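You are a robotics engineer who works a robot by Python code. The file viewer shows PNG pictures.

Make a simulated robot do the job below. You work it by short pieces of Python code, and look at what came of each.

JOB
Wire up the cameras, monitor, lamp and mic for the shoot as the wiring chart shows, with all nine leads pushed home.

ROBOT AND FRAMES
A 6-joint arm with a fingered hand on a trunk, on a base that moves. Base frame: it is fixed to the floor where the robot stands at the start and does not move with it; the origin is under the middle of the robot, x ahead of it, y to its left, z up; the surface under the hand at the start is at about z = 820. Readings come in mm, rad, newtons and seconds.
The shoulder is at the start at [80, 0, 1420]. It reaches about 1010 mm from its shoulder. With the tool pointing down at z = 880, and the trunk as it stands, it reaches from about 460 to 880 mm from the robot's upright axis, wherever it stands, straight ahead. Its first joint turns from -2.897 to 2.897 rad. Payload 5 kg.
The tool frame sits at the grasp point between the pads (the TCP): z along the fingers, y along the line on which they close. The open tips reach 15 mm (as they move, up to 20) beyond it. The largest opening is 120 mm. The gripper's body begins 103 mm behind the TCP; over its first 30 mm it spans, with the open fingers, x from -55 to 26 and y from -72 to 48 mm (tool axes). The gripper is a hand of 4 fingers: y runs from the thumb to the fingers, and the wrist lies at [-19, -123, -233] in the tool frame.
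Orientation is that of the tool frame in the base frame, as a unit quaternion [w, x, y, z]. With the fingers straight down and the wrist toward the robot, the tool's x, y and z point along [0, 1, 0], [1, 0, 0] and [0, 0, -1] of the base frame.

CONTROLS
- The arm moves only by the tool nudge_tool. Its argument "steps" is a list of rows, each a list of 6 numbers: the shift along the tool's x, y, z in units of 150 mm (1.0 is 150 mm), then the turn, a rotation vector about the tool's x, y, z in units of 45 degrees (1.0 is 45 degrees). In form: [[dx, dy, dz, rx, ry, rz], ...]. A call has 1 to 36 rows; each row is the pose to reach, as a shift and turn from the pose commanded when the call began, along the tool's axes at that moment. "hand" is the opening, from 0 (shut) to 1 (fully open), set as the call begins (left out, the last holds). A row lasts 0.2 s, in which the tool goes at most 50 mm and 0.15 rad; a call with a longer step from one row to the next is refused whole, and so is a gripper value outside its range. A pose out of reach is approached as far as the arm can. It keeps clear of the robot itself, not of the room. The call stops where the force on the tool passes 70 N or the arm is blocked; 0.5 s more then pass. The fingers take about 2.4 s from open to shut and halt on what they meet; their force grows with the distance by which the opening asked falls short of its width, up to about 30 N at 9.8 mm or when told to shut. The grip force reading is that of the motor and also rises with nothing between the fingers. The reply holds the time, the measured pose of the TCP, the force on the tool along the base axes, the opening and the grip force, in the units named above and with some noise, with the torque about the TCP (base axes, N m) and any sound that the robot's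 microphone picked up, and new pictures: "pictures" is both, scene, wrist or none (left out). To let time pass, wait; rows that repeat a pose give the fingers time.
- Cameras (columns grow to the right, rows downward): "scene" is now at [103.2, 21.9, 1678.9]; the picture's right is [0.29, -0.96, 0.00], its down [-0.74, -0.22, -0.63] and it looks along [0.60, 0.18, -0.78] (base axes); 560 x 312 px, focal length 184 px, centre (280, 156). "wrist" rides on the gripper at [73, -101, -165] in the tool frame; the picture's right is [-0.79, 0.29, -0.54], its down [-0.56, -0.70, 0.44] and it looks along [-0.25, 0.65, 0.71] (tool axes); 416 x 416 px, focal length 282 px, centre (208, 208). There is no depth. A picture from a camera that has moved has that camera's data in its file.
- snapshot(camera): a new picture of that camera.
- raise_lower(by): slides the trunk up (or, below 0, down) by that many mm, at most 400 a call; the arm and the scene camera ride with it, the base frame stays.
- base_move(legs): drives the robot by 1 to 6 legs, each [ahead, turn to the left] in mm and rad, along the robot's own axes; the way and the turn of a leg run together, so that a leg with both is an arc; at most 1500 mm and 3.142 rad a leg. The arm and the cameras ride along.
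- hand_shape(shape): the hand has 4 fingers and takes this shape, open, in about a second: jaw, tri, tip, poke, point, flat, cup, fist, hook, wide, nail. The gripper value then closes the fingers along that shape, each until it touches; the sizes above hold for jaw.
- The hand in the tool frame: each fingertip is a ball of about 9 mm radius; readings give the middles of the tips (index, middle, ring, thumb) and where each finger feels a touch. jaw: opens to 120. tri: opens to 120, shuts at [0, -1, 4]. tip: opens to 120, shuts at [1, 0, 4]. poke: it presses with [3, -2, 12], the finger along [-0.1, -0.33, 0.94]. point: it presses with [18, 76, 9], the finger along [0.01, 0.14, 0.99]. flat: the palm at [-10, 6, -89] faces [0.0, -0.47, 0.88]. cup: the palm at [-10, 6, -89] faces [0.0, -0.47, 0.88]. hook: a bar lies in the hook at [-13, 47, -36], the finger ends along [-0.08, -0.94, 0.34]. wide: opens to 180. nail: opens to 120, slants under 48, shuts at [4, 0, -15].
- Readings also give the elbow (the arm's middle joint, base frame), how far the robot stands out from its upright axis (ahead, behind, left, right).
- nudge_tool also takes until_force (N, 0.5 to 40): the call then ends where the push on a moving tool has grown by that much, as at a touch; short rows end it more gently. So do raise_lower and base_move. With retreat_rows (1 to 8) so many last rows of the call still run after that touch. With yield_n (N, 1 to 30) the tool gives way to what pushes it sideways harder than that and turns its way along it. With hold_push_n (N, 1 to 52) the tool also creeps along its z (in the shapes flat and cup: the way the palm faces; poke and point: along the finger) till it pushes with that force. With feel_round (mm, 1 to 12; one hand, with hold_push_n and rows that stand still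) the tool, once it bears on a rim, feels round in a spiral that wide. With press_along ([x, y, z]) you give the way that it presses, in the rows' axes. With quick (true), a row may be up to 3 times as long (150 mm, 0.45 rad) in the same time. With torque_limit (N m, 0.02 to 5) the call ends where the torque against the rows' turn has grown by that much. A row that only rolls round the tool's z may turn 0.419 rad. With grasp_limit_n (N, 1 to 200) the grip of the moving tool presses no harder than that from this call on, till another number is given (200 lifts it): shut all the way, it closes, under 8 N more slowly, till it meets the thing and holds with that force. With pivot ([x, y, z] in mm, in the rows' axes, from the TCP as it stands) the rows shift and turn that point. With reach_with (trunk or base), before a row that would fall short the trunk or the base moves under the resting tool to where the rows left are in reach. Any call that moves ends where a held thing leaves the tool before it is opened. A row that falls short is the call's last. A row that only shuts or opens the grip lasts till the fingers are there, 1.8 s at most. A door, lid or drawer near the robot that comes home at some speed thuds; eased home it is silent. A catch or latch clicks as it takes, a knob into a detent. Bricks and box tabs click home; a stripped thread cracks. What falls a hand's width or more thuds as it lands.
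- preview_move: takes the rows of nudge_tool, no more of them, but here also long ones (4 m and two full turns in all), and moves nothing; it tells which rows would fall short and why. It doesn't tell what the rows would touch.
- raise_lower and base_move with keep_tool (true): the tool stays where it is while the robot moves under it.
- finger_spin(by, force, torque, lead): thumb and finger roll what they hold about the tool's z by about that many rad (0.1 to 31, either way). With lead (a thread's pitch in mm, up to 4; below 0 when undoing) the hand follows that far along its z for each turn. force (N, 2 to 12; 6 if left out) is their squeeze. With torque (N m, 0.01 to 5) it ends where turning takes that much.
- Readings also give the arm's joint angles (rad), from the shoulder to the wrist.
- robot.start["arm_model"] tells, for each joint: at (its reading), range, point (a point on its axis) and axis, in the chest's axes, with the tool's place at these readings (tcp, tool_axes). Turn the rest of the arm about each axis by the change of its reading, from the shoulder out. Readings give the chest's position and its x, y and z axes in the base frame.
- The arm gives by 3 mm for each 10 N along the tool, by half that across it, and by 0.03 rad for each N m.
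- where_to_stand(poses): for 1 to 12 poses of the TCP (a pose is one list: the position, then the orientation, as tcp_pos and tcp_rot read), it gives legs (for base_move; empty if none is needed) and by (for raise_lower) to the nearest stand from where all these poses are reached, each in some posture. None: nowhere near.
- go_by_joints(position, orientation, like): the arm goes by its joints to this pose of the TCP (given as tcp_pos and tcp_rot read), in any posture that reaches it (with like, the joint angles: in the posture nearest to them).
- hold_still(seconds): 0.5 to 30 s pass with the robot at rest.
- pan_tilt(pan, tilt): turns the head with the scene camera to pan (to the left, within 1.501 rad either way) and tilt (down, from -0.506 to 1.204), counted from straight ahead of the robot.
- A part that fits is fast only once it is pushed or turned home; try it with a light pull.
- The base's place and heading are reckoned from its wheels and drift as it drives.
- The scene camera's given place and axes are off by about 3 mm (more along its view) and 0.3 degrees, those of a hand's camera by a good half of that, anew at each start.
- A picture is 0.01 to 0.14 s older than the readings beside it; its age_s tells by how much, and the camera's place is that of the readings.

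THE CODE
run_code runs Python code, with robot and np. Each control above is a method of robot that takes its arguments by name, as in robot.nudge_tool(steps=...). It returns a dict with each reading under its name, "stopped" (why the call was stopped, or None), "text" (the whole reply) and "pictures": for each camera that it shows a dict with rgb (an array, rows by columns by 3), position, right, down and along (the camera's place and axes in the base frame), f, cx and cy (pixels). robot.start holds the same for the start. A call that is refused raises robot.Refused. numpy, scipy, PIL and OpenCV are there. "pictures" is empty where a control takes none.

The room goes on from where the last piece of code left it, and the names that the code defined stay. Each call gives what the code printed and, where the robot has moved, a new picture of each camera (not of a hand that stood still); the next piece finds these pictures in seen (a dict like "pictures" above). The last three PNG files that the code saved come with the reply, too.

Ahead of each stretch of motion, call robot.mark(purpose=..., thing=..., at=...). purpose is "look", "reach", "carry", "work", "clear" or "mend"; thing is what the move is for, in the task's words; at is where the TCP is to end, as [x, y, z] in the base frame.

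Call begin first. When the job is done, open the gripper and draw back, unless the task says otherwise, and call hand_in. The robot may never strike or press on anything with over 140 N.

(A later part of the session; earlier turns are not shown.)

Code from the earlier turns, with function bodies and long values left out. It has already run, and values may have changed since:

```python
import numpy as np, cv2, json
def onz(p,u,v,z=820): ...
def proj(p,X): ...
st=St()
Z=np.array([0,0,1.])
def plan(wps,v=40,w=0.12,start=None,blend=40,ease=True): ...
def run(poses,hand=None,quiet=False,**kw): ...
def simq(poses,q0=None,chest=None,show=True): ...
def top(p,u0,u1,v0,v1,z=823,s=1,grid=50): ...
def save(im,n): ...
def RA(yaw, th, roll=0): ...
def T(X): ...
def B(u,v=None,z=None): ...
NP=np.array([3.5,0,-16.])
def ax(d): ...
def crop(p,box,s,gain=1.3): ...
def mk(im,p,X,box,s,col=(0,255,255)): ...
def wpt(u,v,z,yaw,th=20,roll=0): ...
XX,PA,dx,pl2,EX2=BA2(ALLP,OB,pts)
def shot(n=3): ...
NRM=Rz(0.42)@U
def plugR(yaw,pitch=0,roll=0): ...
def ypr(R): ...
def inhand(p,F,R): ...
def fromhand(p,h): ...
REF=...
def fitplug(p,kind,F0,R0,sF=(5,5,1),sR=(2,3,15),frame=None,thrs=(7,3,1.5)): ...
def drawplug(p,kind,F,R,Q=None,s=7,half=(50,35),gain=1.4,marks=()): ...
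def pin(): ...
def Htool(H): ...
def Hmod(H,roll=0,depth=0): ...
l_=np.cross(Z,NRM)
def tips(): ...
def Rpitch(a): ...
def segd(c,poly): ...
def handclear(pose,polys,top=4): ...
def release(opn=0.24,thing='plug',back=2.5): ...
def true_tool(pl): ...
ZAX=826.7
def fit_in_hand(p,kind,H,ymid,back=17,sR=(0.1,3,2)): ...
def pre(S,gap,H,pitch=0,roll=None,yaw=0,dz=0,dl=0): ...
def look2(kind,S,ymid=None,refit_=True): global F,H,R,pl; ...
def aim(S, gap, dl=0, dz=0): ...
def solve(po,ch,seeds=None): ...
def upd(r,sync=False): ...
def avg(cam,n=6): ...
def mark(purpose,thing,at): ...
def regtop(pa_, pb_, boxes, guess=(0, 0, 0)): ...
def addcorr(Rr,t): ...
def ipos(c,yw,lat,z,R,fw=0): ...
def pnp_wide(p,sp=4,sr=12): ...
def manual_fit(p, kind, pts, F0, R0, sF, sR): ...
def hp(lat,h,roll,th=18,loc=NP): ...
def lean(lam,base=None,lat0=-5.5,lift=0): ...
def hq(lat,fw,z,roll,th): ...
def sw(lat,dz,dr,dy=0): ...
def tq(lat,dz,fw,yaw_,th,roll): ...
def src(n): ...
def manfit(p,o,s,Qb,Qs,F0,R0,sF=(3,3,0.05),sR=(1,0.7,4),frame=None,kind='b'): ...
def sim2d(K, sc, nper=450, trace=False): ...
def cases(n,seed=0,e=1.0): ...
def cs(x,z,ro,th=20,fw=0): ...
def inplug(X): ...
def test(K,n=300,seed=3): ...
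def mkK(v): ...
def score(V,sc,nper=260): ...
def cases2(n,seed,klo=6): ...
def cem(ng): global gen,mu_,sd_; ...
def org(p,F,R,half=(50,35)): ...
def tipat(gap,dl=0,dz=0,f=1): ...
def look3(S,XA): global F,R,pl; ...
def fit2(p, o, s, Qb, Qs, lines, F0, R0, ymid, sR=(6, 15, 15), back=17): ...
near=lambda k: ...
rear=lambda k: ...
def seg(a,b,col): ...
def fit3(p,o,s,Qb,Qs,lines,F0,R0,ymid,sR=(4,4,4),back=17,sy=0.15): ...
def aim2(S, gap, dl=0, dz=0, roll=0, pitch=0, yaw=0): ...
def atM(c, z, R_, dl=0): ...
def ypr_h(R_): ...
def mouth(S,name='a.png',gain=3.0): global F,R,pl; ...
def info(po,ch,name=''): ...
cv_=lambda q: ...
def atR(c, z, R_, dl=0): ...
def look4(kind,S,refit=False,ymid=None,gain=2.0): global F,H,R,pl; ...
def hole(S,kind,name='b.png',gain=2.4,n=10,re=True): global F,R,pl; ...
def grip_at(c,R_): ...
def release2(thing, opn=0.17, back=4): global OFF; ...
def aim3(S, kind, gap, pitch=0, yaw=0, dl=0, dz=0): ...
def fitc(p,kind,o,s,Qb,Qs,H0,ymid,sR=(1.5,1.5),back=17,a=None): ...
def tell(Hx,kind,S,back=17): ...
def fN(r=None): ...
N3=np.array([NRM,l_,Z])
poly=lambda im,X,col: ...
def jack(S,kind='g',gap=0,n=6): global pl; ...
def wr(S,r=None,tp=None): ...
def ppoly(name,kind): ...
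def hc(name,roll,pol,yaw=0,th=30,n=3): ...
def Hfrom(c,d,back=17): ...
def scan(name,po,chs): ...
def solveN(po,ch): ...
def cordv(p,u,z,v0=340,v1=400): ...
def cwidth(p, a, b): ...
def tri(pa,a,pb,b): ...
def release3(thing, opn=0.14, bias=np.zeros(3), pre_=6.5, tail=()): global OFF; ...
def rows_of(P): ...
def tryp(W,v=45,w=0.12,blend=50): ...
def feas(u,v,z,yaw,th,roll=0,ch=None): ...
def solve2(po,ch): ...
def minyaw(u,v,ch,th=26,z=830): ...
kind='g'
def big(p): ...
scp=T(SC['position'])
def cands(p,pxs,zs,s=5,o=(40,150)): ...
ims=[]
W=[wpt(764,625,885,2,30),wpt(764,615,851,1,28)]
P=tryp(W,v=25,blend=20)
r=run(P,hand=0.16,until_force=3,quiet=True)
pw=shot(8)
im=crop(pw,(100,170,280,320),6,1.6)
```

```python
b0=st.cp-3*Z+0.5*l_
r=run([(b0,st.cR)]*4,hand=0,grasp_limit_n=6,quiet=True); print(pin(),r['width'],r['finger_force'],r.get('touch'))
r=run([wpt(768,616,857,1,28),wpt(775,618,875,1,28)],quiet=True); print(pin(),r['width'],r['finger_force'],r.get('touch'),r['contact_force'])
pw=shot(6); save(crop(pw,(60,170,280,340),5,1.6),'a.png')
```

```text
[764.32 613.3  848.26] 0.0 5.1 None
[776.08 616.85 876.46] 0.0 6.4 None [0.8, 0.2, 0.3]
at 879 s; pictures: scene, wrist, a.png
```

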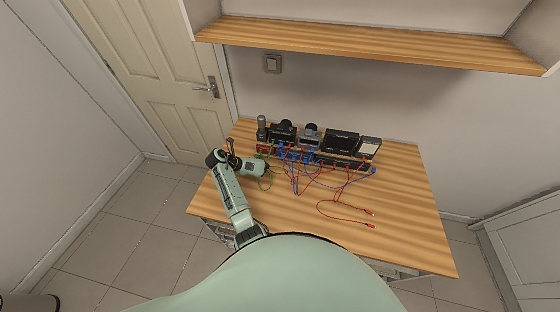

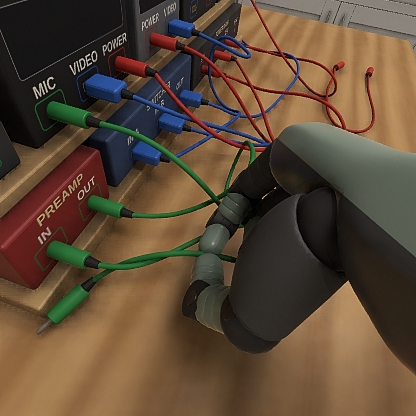

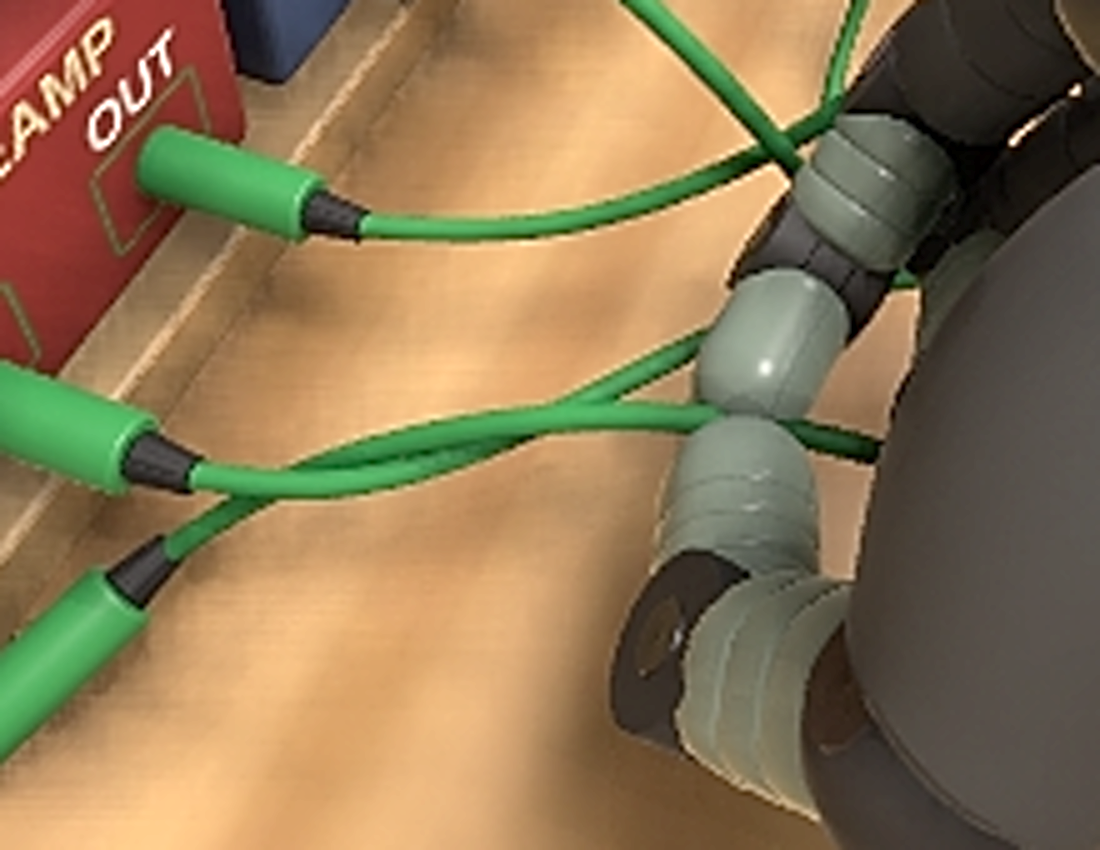

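```python
print([T(onz(pw,*uv,826.7)).round() for uv in ((88,286),(50,320),(40,332))])
W=[wpt(790,612,915,1,28),wpt(808,612,965,2,28)]
P=tryp(W,v=25,blend=30)
r=run(P,hand=0,grasp_limit_n=12,until_force=2.5,quiet=True); print(pin(),r['width'],r['finger_force'],r.get('touch'),r['contact_force'])
pw=shot(6); save(crop(pw,(40,150,280,380),4,1.6),'a.png'); SC=avg('scene',6); save(crop(SC,(220,110,320,220),8,1.2),'b.png')
```

```text
[array([857., 649., 827.]), array([866., 680., 827.]), array([867., 689., 827.])]
n 6 worst 0.0 qend [-0.65, 0.5, 0.0, 1.53, -0.86, -1.94, 2.01] maxstep 0.04
q5min -1.94 q3 1.43 1.53 q6 2.2
clear [('ring', 'table', 57, 0), ('ringp', 'table', 60, 0), ('thk', 'table', 61, 0), ('dip', 'table', 63, 0)]
every row is in reach
STOPPED stopped in row 2: the force on the tool changed by as much as was asked; the commanded pose now lies on the row's line, as far along as the tool got
[777.46 614.6  880.96] 0.0 11.9 None [0.1, 0.4, -0.4]
at 880 s; pictures: scene, wrist, a.png, b.png
```

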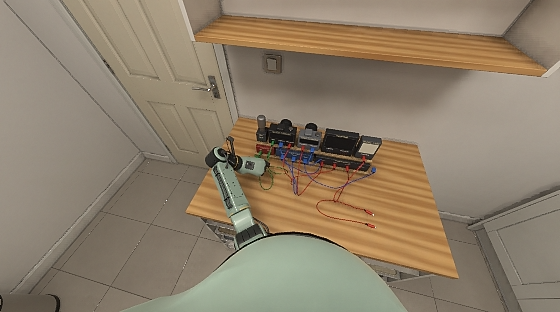

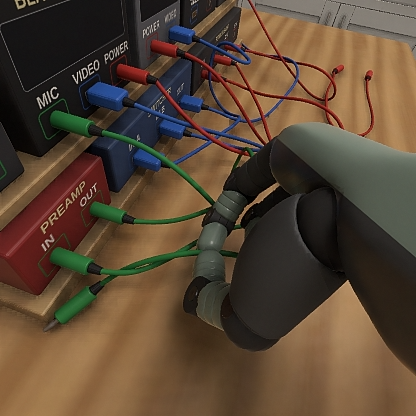

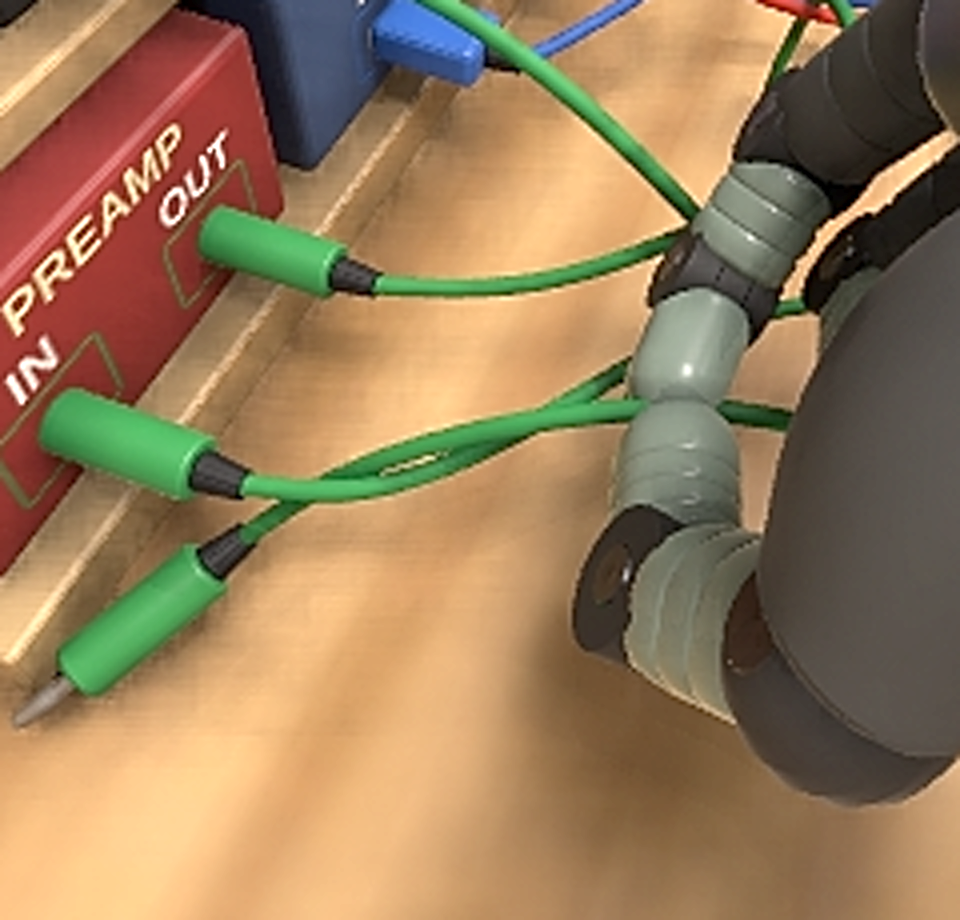

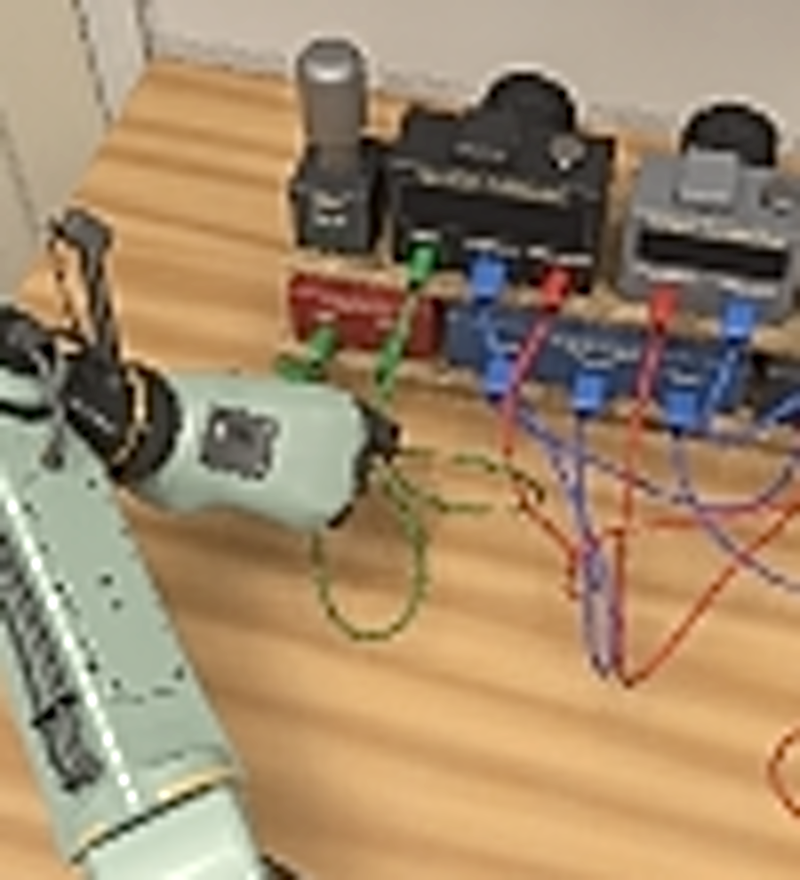

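```python
P=plan(W,v=22,blend=30)
r=run(P,quiet=True); print(pin(),r['width'],r['finger_force'],r.get('touch'),r['contact_force'])
pw=shot(6); save(crop(pw,(40,150,280,380),4,1.6),'a.png'); SC=avg('scene',6); save(crop(SC,(220,110,320,220),8,1.2),'b.png')
```

```text
[807.23 613.42 966.38] 0.0 12.4 None [0.0, -0.5, -0.4]
at 883 s; pictures: scene, wrist, a.png, b.png
```

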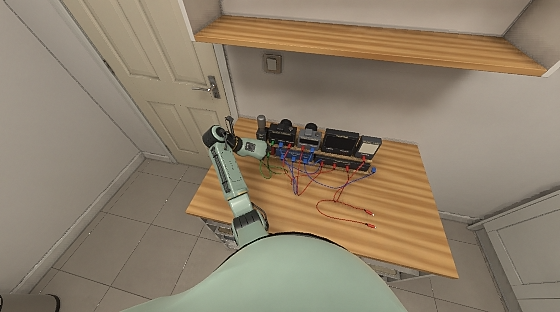

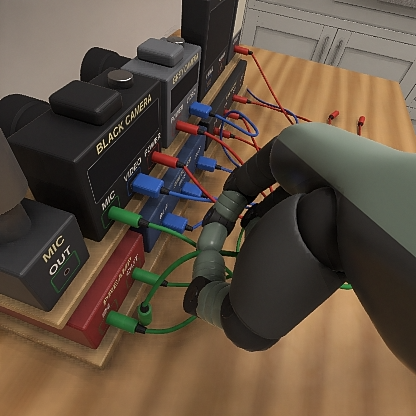

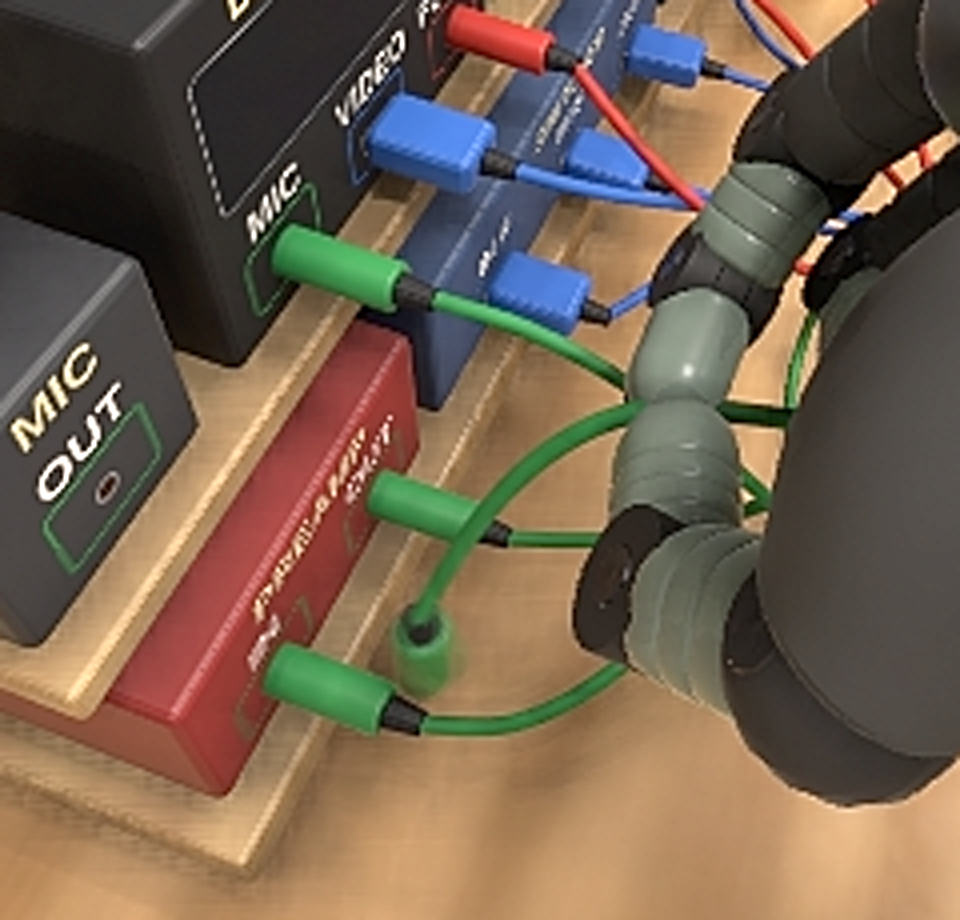

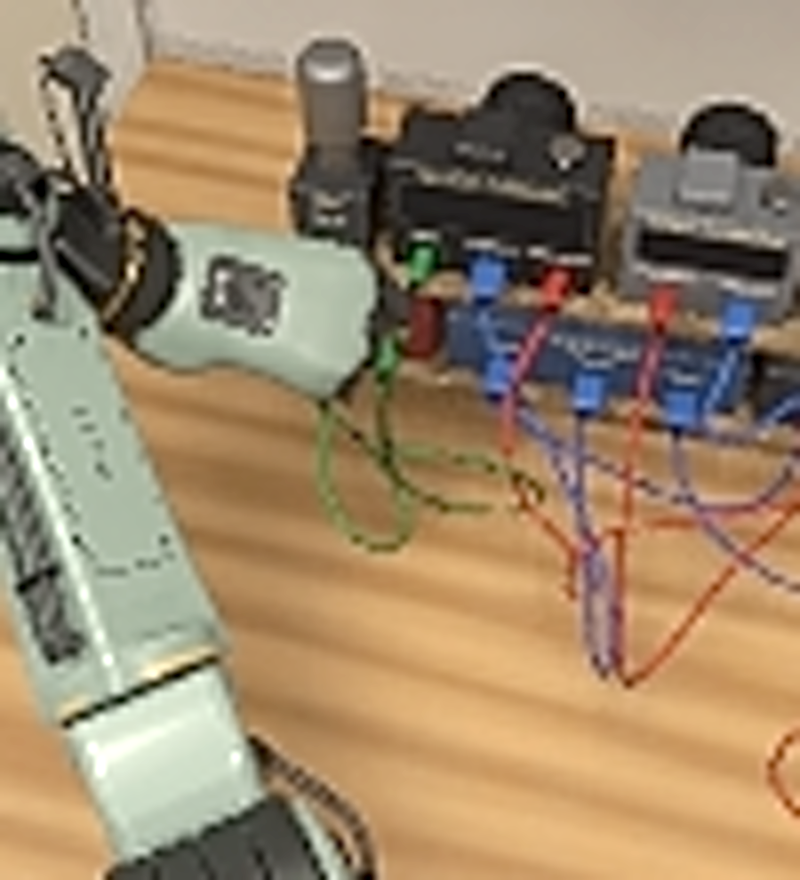

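```python
W1=[wpt(803,614,994,2,30),wpt(765,690,992,8,31),wpt(757,705,958,10,30)]
P1=tryp(W1,v=22,blend=25)
W2=[wpt(750,705,938,10,30),wpt(724,705,910,10,30),wpt(688,705,876,11,30),wpt(650,705,848,12,30)]
P2=plan(W2,v=16,start=W1[-1],blend=25); qs=simq(P1+P2); print(qs[:,5].min())
mark('mend','fallen green plug',W2[-1][0])
pv=robot.preview_move(steps=rows_of(P1+P2)); print(len(P1+P2),pv['text'].split('\n')[0])
if pv['text'].startswith('every'):
    r=run(P1+P2,quiet=True); print(pin(),r['contact_force'])
    pw=shot(6); save(crop(pw,(20,120,280,380),4,1.4),'a.png'); SC=avg('scene',6); save(top(SC,560,960,350,850,s=2.4),'b.png')
```

```text
n 8 worst 0.0 qend [-0.84, 0.49, 0.0, 1.51, -0.88, -1.93, 2.08] maxstep 0.04
q5min -1.98 q3 1.51 1.59 q6 2.08
clear [('dip', 'black', 92, 0), ('thk', 'mic', 94, 0), ('pip', 'black', 100, 0), ('thk', 'black', 100, 0)]
every row is in reach
n 19 worst 0.0 qend [-1.01, 0.26, 0.0, 1.54, -0.83, -1.89, 2.33] maxstep 0.04
-1.9789713310539288
19 every row is in reach
[650.06 706.63 849.63] [0.2, 0.0, -0.6]
at 887 s; pictures: scene, wrist, a.png, b.png
```

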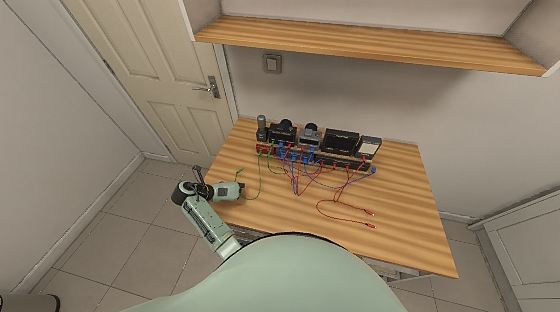

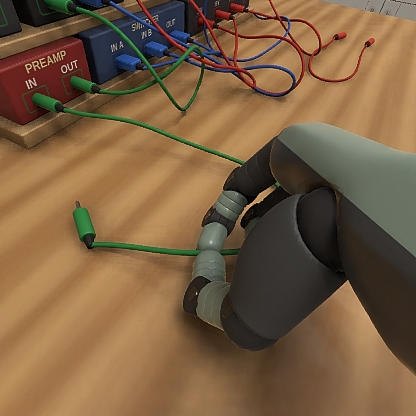

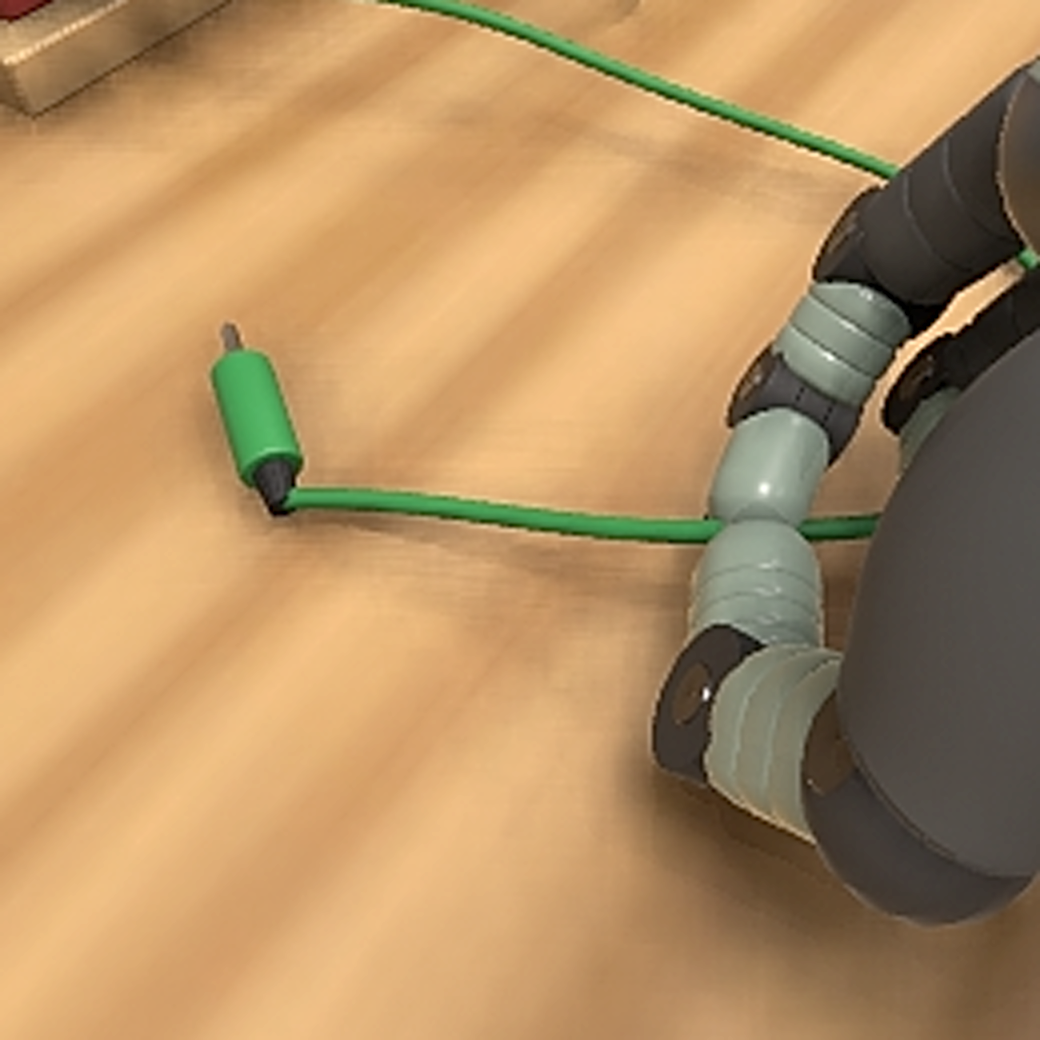

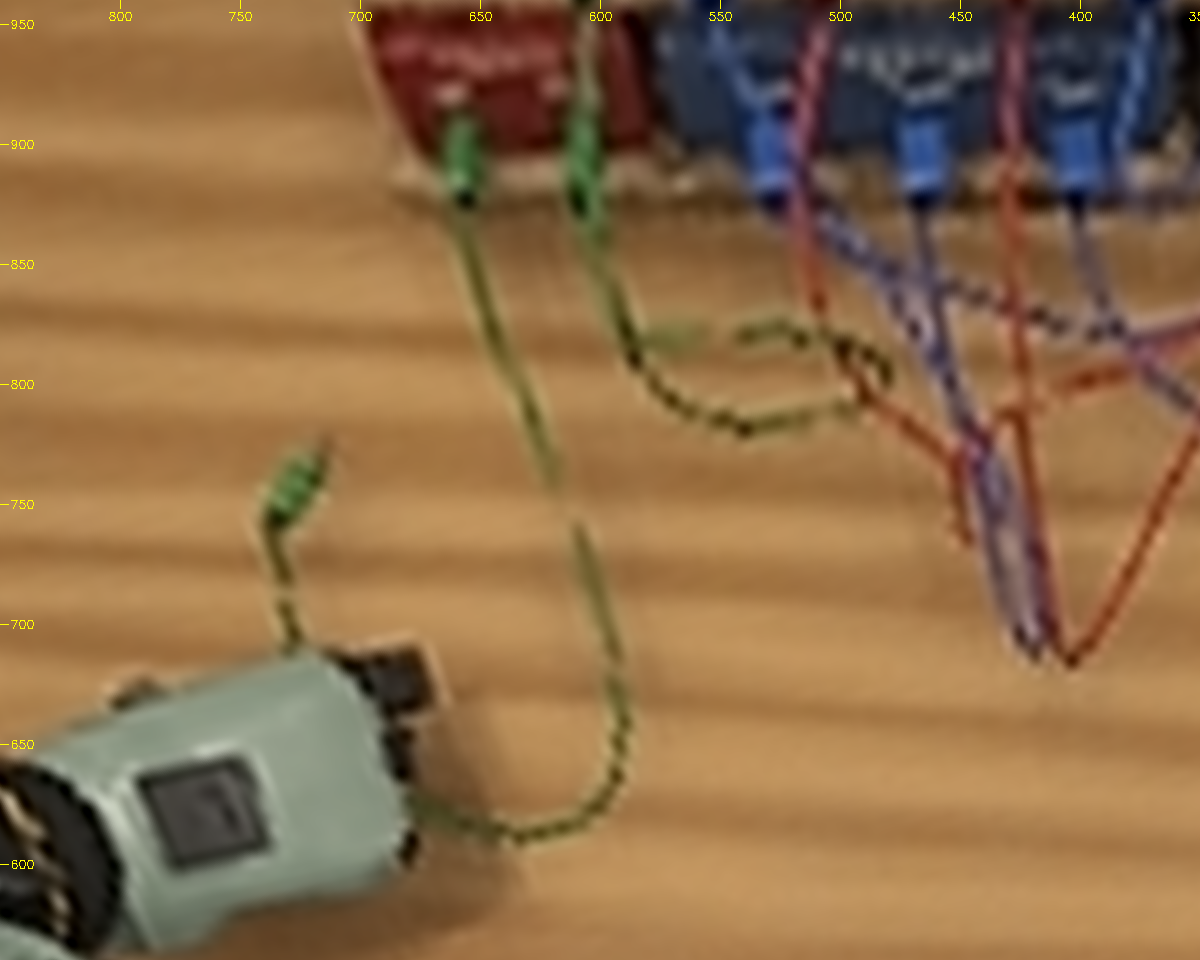

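```python
W=[wpt(612,692,842,14,29)]
P=tryp(W,v=14)
r=run(P,quiet=True); print(pin())
W=[(st.cp+2*Z,st.cR),(st.cp+8*Z,st.cR),wpt(622,698,866,14,29)]
r=run(W,hand=0.18,quiet=True)
pw=shot(6); save(crop(pw,(20,120,280,380),4,1.4),'a.png'); SC=avg('scene',6); save(top(SC,520,920,350,850,s=2.4),'b.png')
```

```text
n 5 worst 0.0 qend [-1.06, 0.17, 0.0, 1.64, -0.83, -1.93, 2.32] maxstep 0.03
q5min -1.93 q3 1.55 1.64 q6 2.33
clear [('ring', 'table', 14, 4), ('ringp', 'table', 17, 4), ('thk', 'table', 19, 4), ('dip', 'table', 21, 4)]
every row is in reach
[612.49 693.13 842.98]
at 890 s; pictures: scene, wrist, a.png, b.png
```

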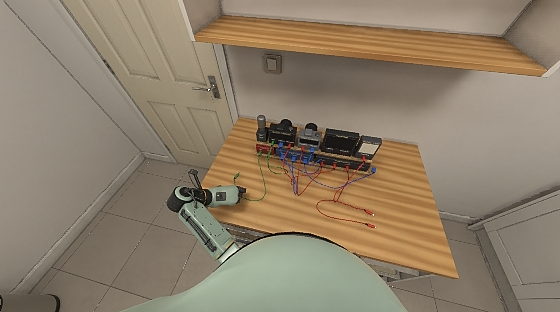

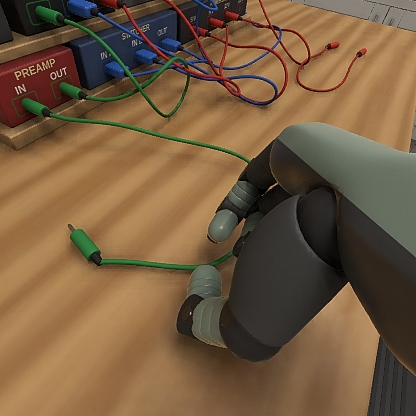

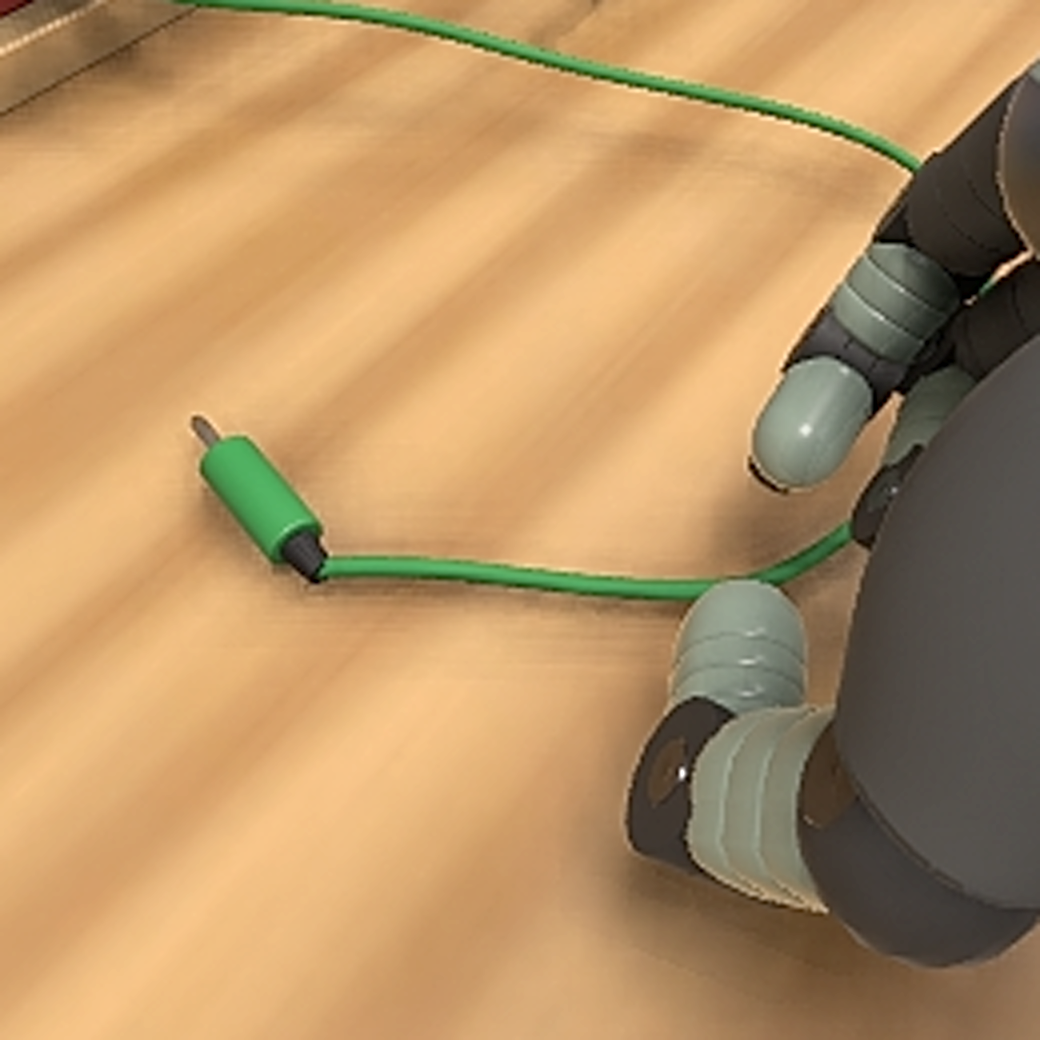

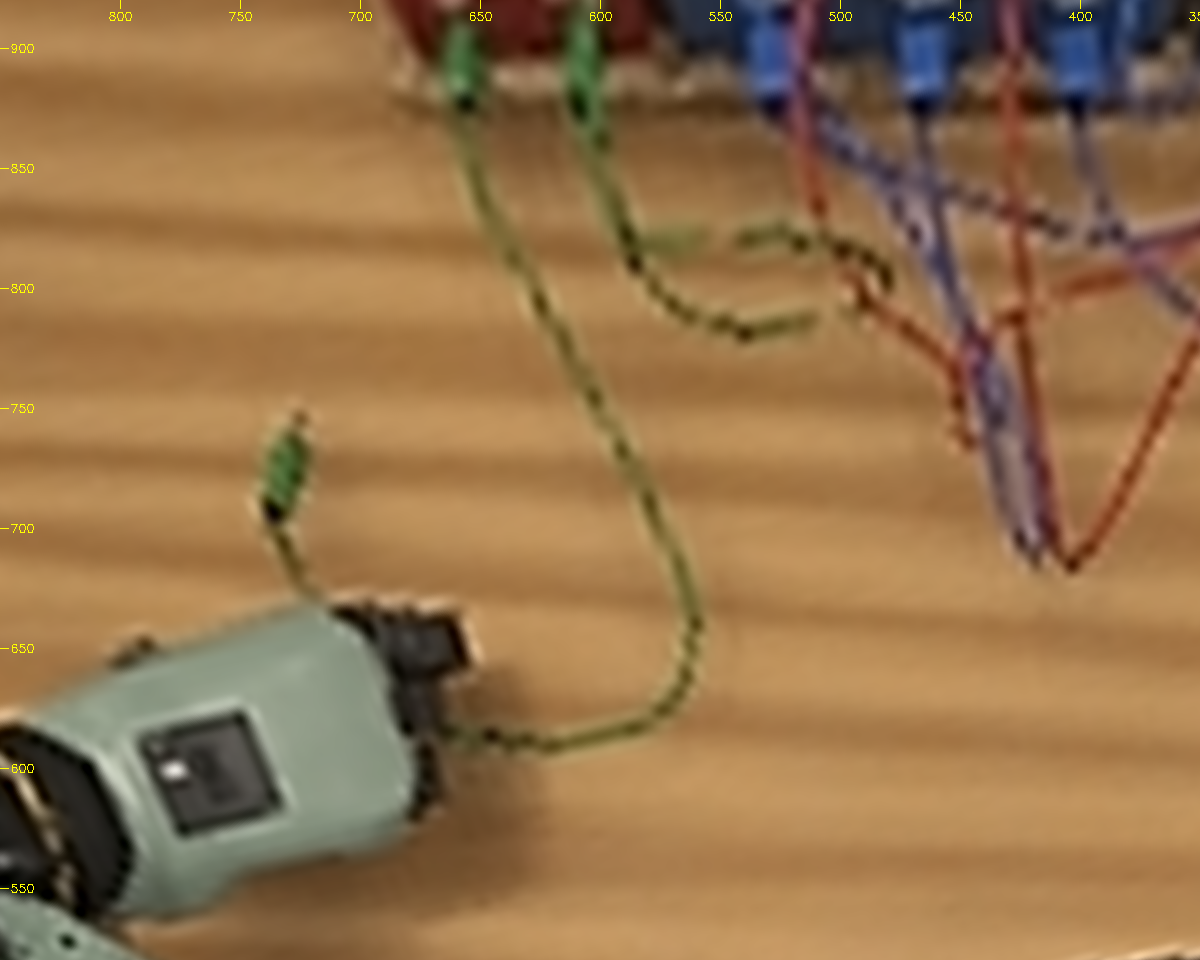

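```python
F,R,Q,e=fitplug(pw,'g',onz(pw,76,233,ZAX),plugR(-14),sF=(4,4,0.05),sR=(0.1,0.5,6),frame=np.eye(3),thrs=(12,7,3,1.5)); print(T(F),ypr(R),T(F-17*R[:,0]),e)
save(drawplug(pw,'g',F,R,Q,half=(45,40),gain=1.3,s=8),'a.png')
c=F-19.5*R[:,0]; yw=ypr(R)[0]
for dy in (0,-5):
  for th in (25,28,31): scan('yaw %d th %d'%(yw+dy,th),atR(c,829,RA(yw+dy,th)),[(0,st.chest)]); scan('   hover',atR(c,850,RA(yw+dy,th)),[(0,st.chest)])
```

```text
[730.1  724.51 826.7 ] [-14.63   0.59   0.  ] [713.65 728.8  826.53] 0.4684762656927355
yaw -14 th 25 0:[0.83, -1.95, 2.78]
   hover 0:[0.91, -2.01, 2.73]
yaw -14 th 28 0:[0.83, -1.94, 2.81]
   hover 0:[0.91, -1.99, 2.76]
yaw -14 th 31 0:[0.83, -1.92, 2.85]
   hover 0:[0.91, -1.98, 2.8]
yaw -19 th 25 0:[0.72, -1.95, 2.88]
   hover 0:None
yaw -19 th 28 0:[0.71, -1.94, 2.91]
   hover 0:[0.81, -2.0, 2.86]
yaw -19 th 31 0:[0.7, -1.93, 2.95]
   hover 0:[0.81, -1.99, 2.9]
at 890 s; pictures: a.png
```

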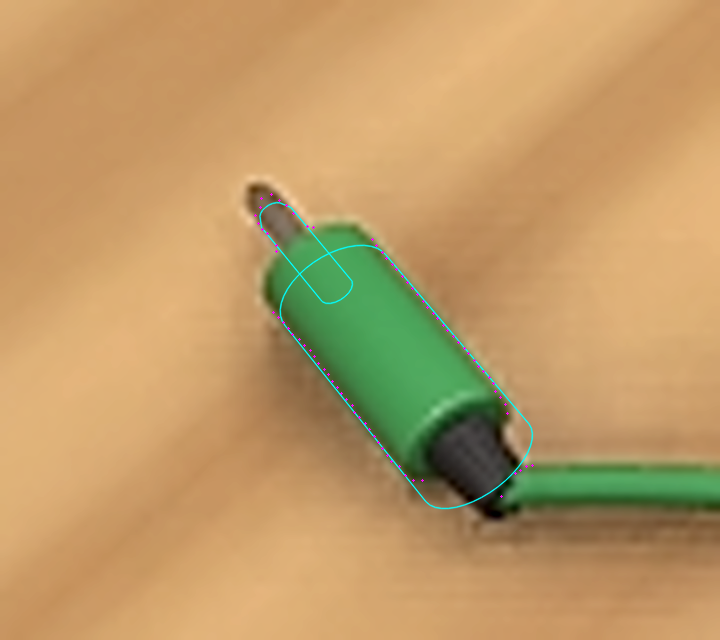

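```python
F,R,Q,e=fitplug(pw,'g',F+5*R[:,0],R,sF=(4,4,0.05),sR=(0.1,0.5,6),frame=np.eye(3)); print(T(F),ypr(R),T(F-17*R[:,0]),e)
c=F-19.5*R[:,0]; yw=ypr(R)[0]; Rg=RA(yw-3,29)
W=[wpt(675,722,860,2,32),atR(c,847,RA(yw-1,30))]
P=tryp(W,v=30,blend=25)
pv=robot.preview_move(steps=rows_of(P))
if pv['text'].startswith('every'):
    mark('reach','green plug for MIC OUT',atR(c,829,Rg)[0])
    r=run(P,hand=0.18,quiet=True); print(pin())
    pw=shot(6); F,R,Q,e=fitplug(pw,'g',F,R,sF=(4,4,0.05),sR=(0.1,0.5,6),frame=np.eye(3)); print(T(F),ypr(R),T(F-19.5*R[:,0]),e)
    save(drawplug(pw,'g',F,R,Q,half=(45,40),gain=1.3,s=8),'a.png')
```

```text
[733.58 723.59 826.75] [-14.77   0.53   0.  ] [717.14 727.92 826.59] 0.29892424782496535
n 6 worst 0.0 qend [-0.9, 0.67, 0.0, 0.87, -0.7, -1.97, 2.81] maxstep 0.19
q5min -1.98 q3 0.87 1.6 q6 2.81
clear [('ring', 'table', 18, 5), ('ringp', 'table', 21, 5), ('thk', 'table', 23, 5), ('dip', 'table', 26, 5)]
every row is in reach
[715.45 728.45 847.49]
[733.48 724.72 826.75] [-14.98   0.34   0.01] [714.65 729.76 826.63] 0.40779860298555326
at 891 s; pictures: scene, wrist, a.png
```

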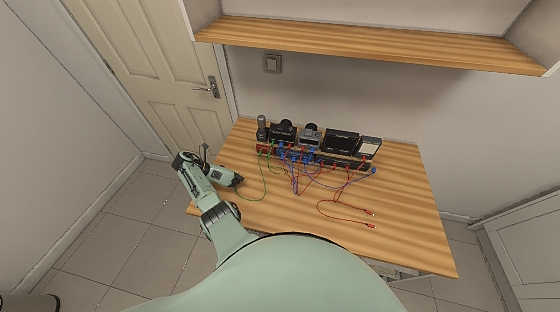

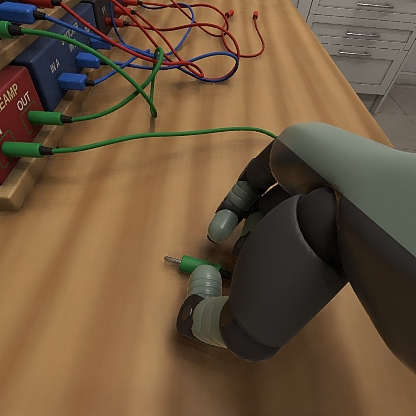

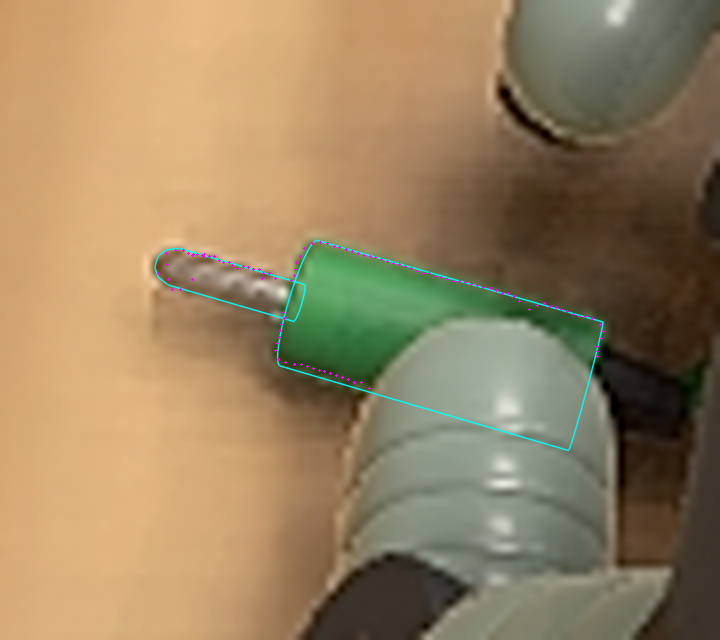

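```python
c=F-19*R[:,0]; Rg=RA(ypr(R)[0]-3,29)
r=run([atR(c,z,Rg) for z in (840,834,831,829)],until_force=3,quiet=True); print(pin(),r['contact_force'])
r=run([(st.cp,st.cR)]*4,hand=0,grasp_limit_n=5,hold_push_n=3,press_along=ax(-Z),quiet=True); print(pin(),r['width'],r['finger_force'],r.get('touch'),r['fingertips'])
pT=shot(14); F,R,Q,e=fitplug(pT,'g',F,R,sF=(4,4,0.05),sR=(0.1,0.3,6),frame=np.eye(3)); print(T(F),ypr(R),e)
HT=inhand(pT,F,R); t=Htool(HT); print((t[0]-17*t[1][:,0]).round(1),t[1][:,0].round(3))
H2,Q=fit_in_hand(pT,kind,HT,-1.7,sR=(0.1,6,6)); F2,R2=fromhand(pT,H2); print(T(F2),ypr(R2))
save(drawplug(pT,'g',F,R,Q,half=(45,25),gain=1.3,s=14),'a.png')
```

```text
STOPPED stopped in row 4: the force on the tool changed by as much as was asked; the commanded pose now lies on the row's line, as far along as the tool got
[713.72 731.09 830.58] [-0.9, 0.9, 2.3]
[713.87 731.03 830.19] 4.9 4.9 [[3.8, 3.9, -12.6], None, None, [1.8, -9.3, -12.1]] [[4.4, 10.5, -13.9], [-11.0, -2.7, -63.5], [-32.6, -6.7, -73.5], [3.1, -14.8, -16.7]]
[734.58 726.6  826.74] [-11.45   0.31  -0.01] 0.49400291419790227
[  5.9  -1.2 -10. ] [ 0.87 -0.11  0.48]
depth by fingers -0.2
in tool [  6.2  -1.7 -10.9] [ 0.85 -0.09  0.52] rms 0.46 107
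[734.43 726.75 826.93] [-12.88  -2.15  -0.04]
at 895 s; pictures: scene, wrist, a.png
```

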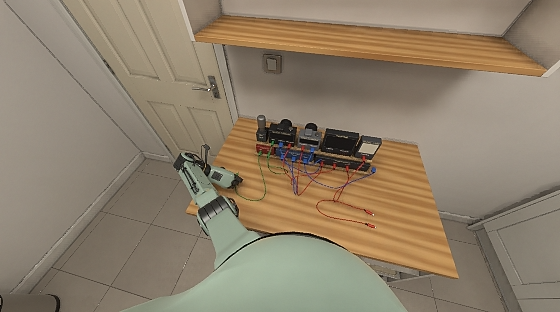

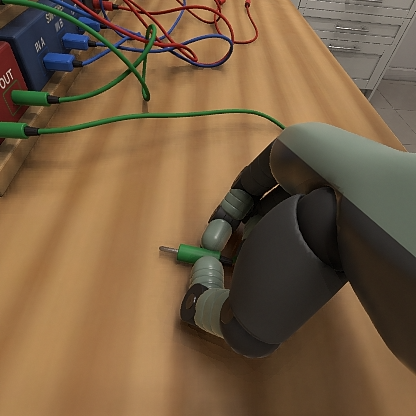

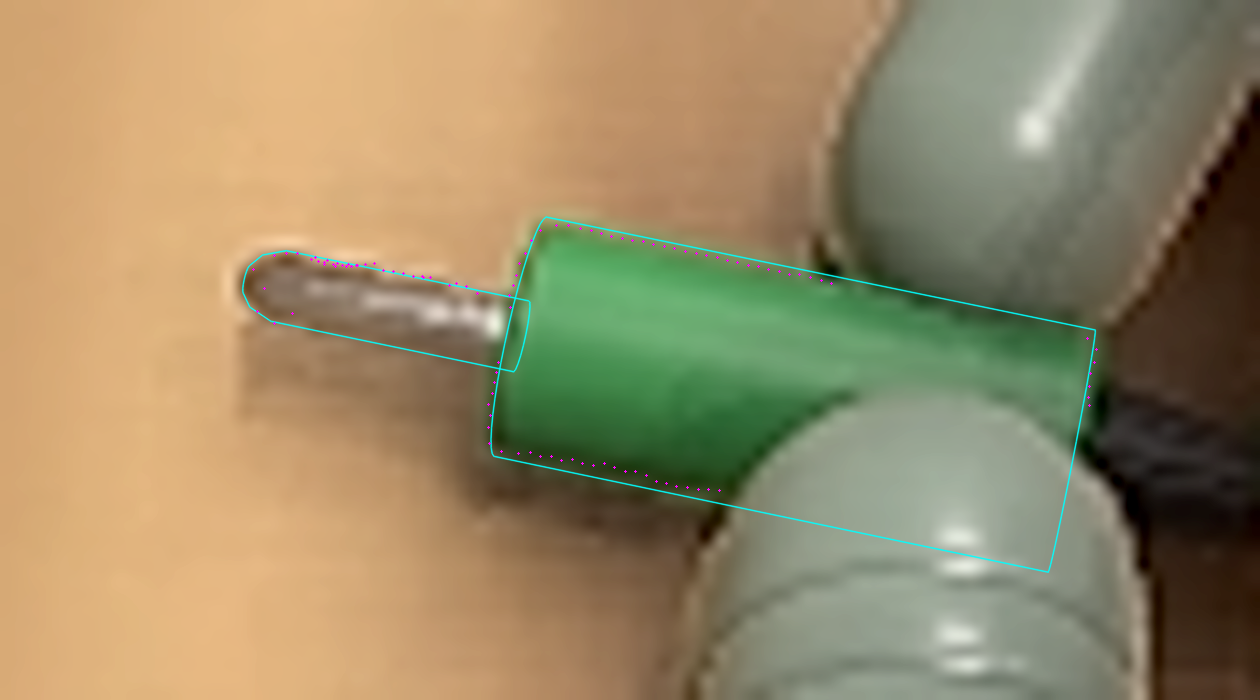

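```python
S=XX['mic']; H=Hmod(HT,0,-0.4); mark('carry','green plug to MIC OUT',pre(S,28,H,roll=-2)[0])
p0=pin(); yw=ypr(R)[0]-6.5
W=[wpt(p0[0],p0[1],p0[2]+5,yw,29),wpt(p0[0]+4,p0[1]-4,p0[2]+22,yw+4,30),wpt(765,690,892,-4,31,-1),wpt(800,665,918,-5,30,-2)]
P=W[:1]+plan(W[1:],v=28,start=W[0],blend=25); qs=simq(P); print(qs[:,5].round(2))
pv=robot.preview_move(steps=rows_of(P)); print(pv['text'].split('\n')[0][:200])
if pv['text'].startswith('every'):
    r=run(P,hand=0,grasp_limit_n=9,quiet=True); print(pin(),r['width'],r['finger_force'],r.get('touch'),r['fingertips'])
    pw=shot(12); F,R=fromhand(pw,H); save(drawplug(pw,'g',F,R,None,half=(45,25),gain=1.6,s=14),'a.png')
```

```text
n 8 worst 0.0 qend [-0.75, 0.6, 0.0, 1.19, -0.86, -1.93, 2.34] maxstep 0.13
[-1.94 -1.97 -1.97 -1.95 -1.93 -1.93 -1.93 -1.93]
every row is in reach
[801.58 663.73 916.92] 4.3 3.9 [[2.9, 2.7, -12.6], None, None, [2.5, -7.9, -11.9]] [[4.4, 9.3, -15.7], [-11.8, -2.5, -66.1], [-33.2, -5.5, -74.6], [3.1, -14.8, -16.7]]
at 897 s; pictures: scene, wrist, a.png
```

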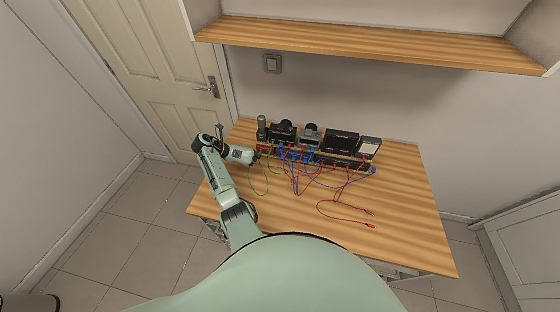

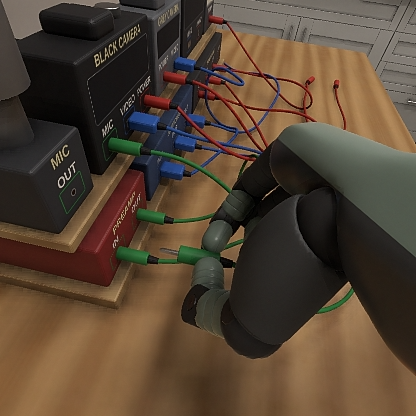

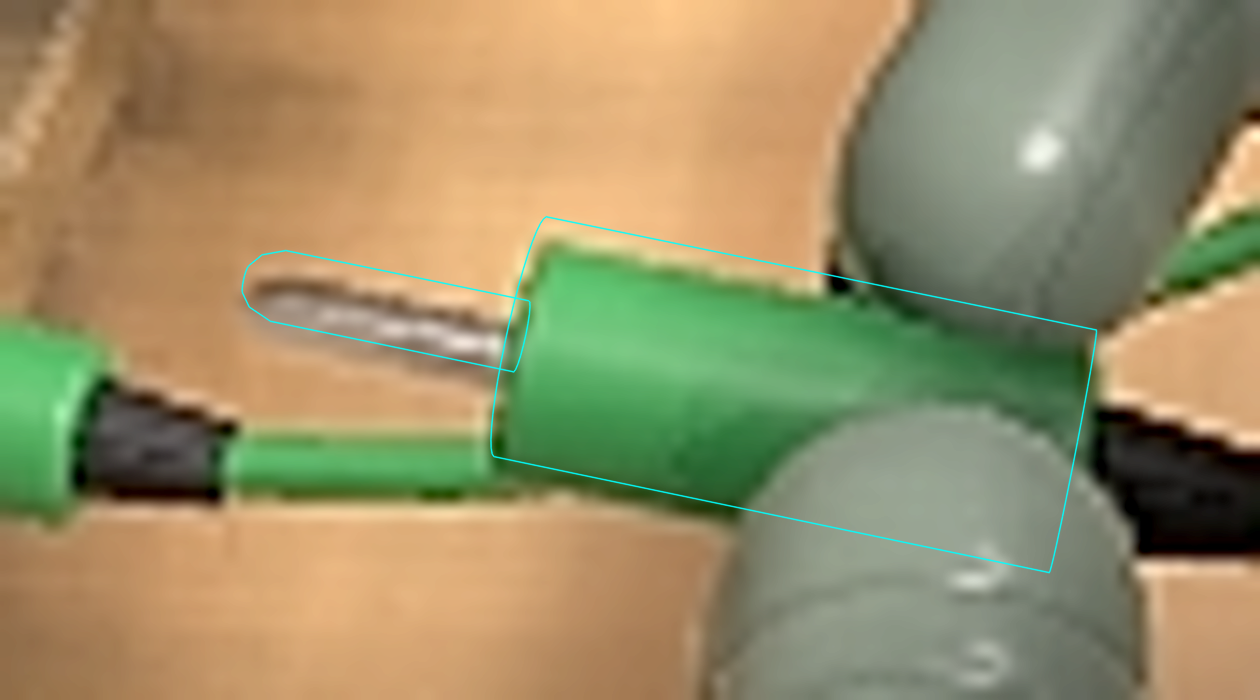

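```python
t=Htool(H); print((t[0]-17*t[1][:,0]).round(2),t[1][:,0].round(3))
o=np.array([154,235]); save(crop(pw,(o[0],o[1],o[0]+76,o[1]+44),18,1.8),'b.png'); save(crop(pT,(o[0],o[1],o[0]+76,o[1]+44),18,1.8),'a.png')
```

```text
[  6.03  -1.37 -10.29] [ 0.87 -0.11  0.48]
at 897 s; pictures: b.png, a.png
```

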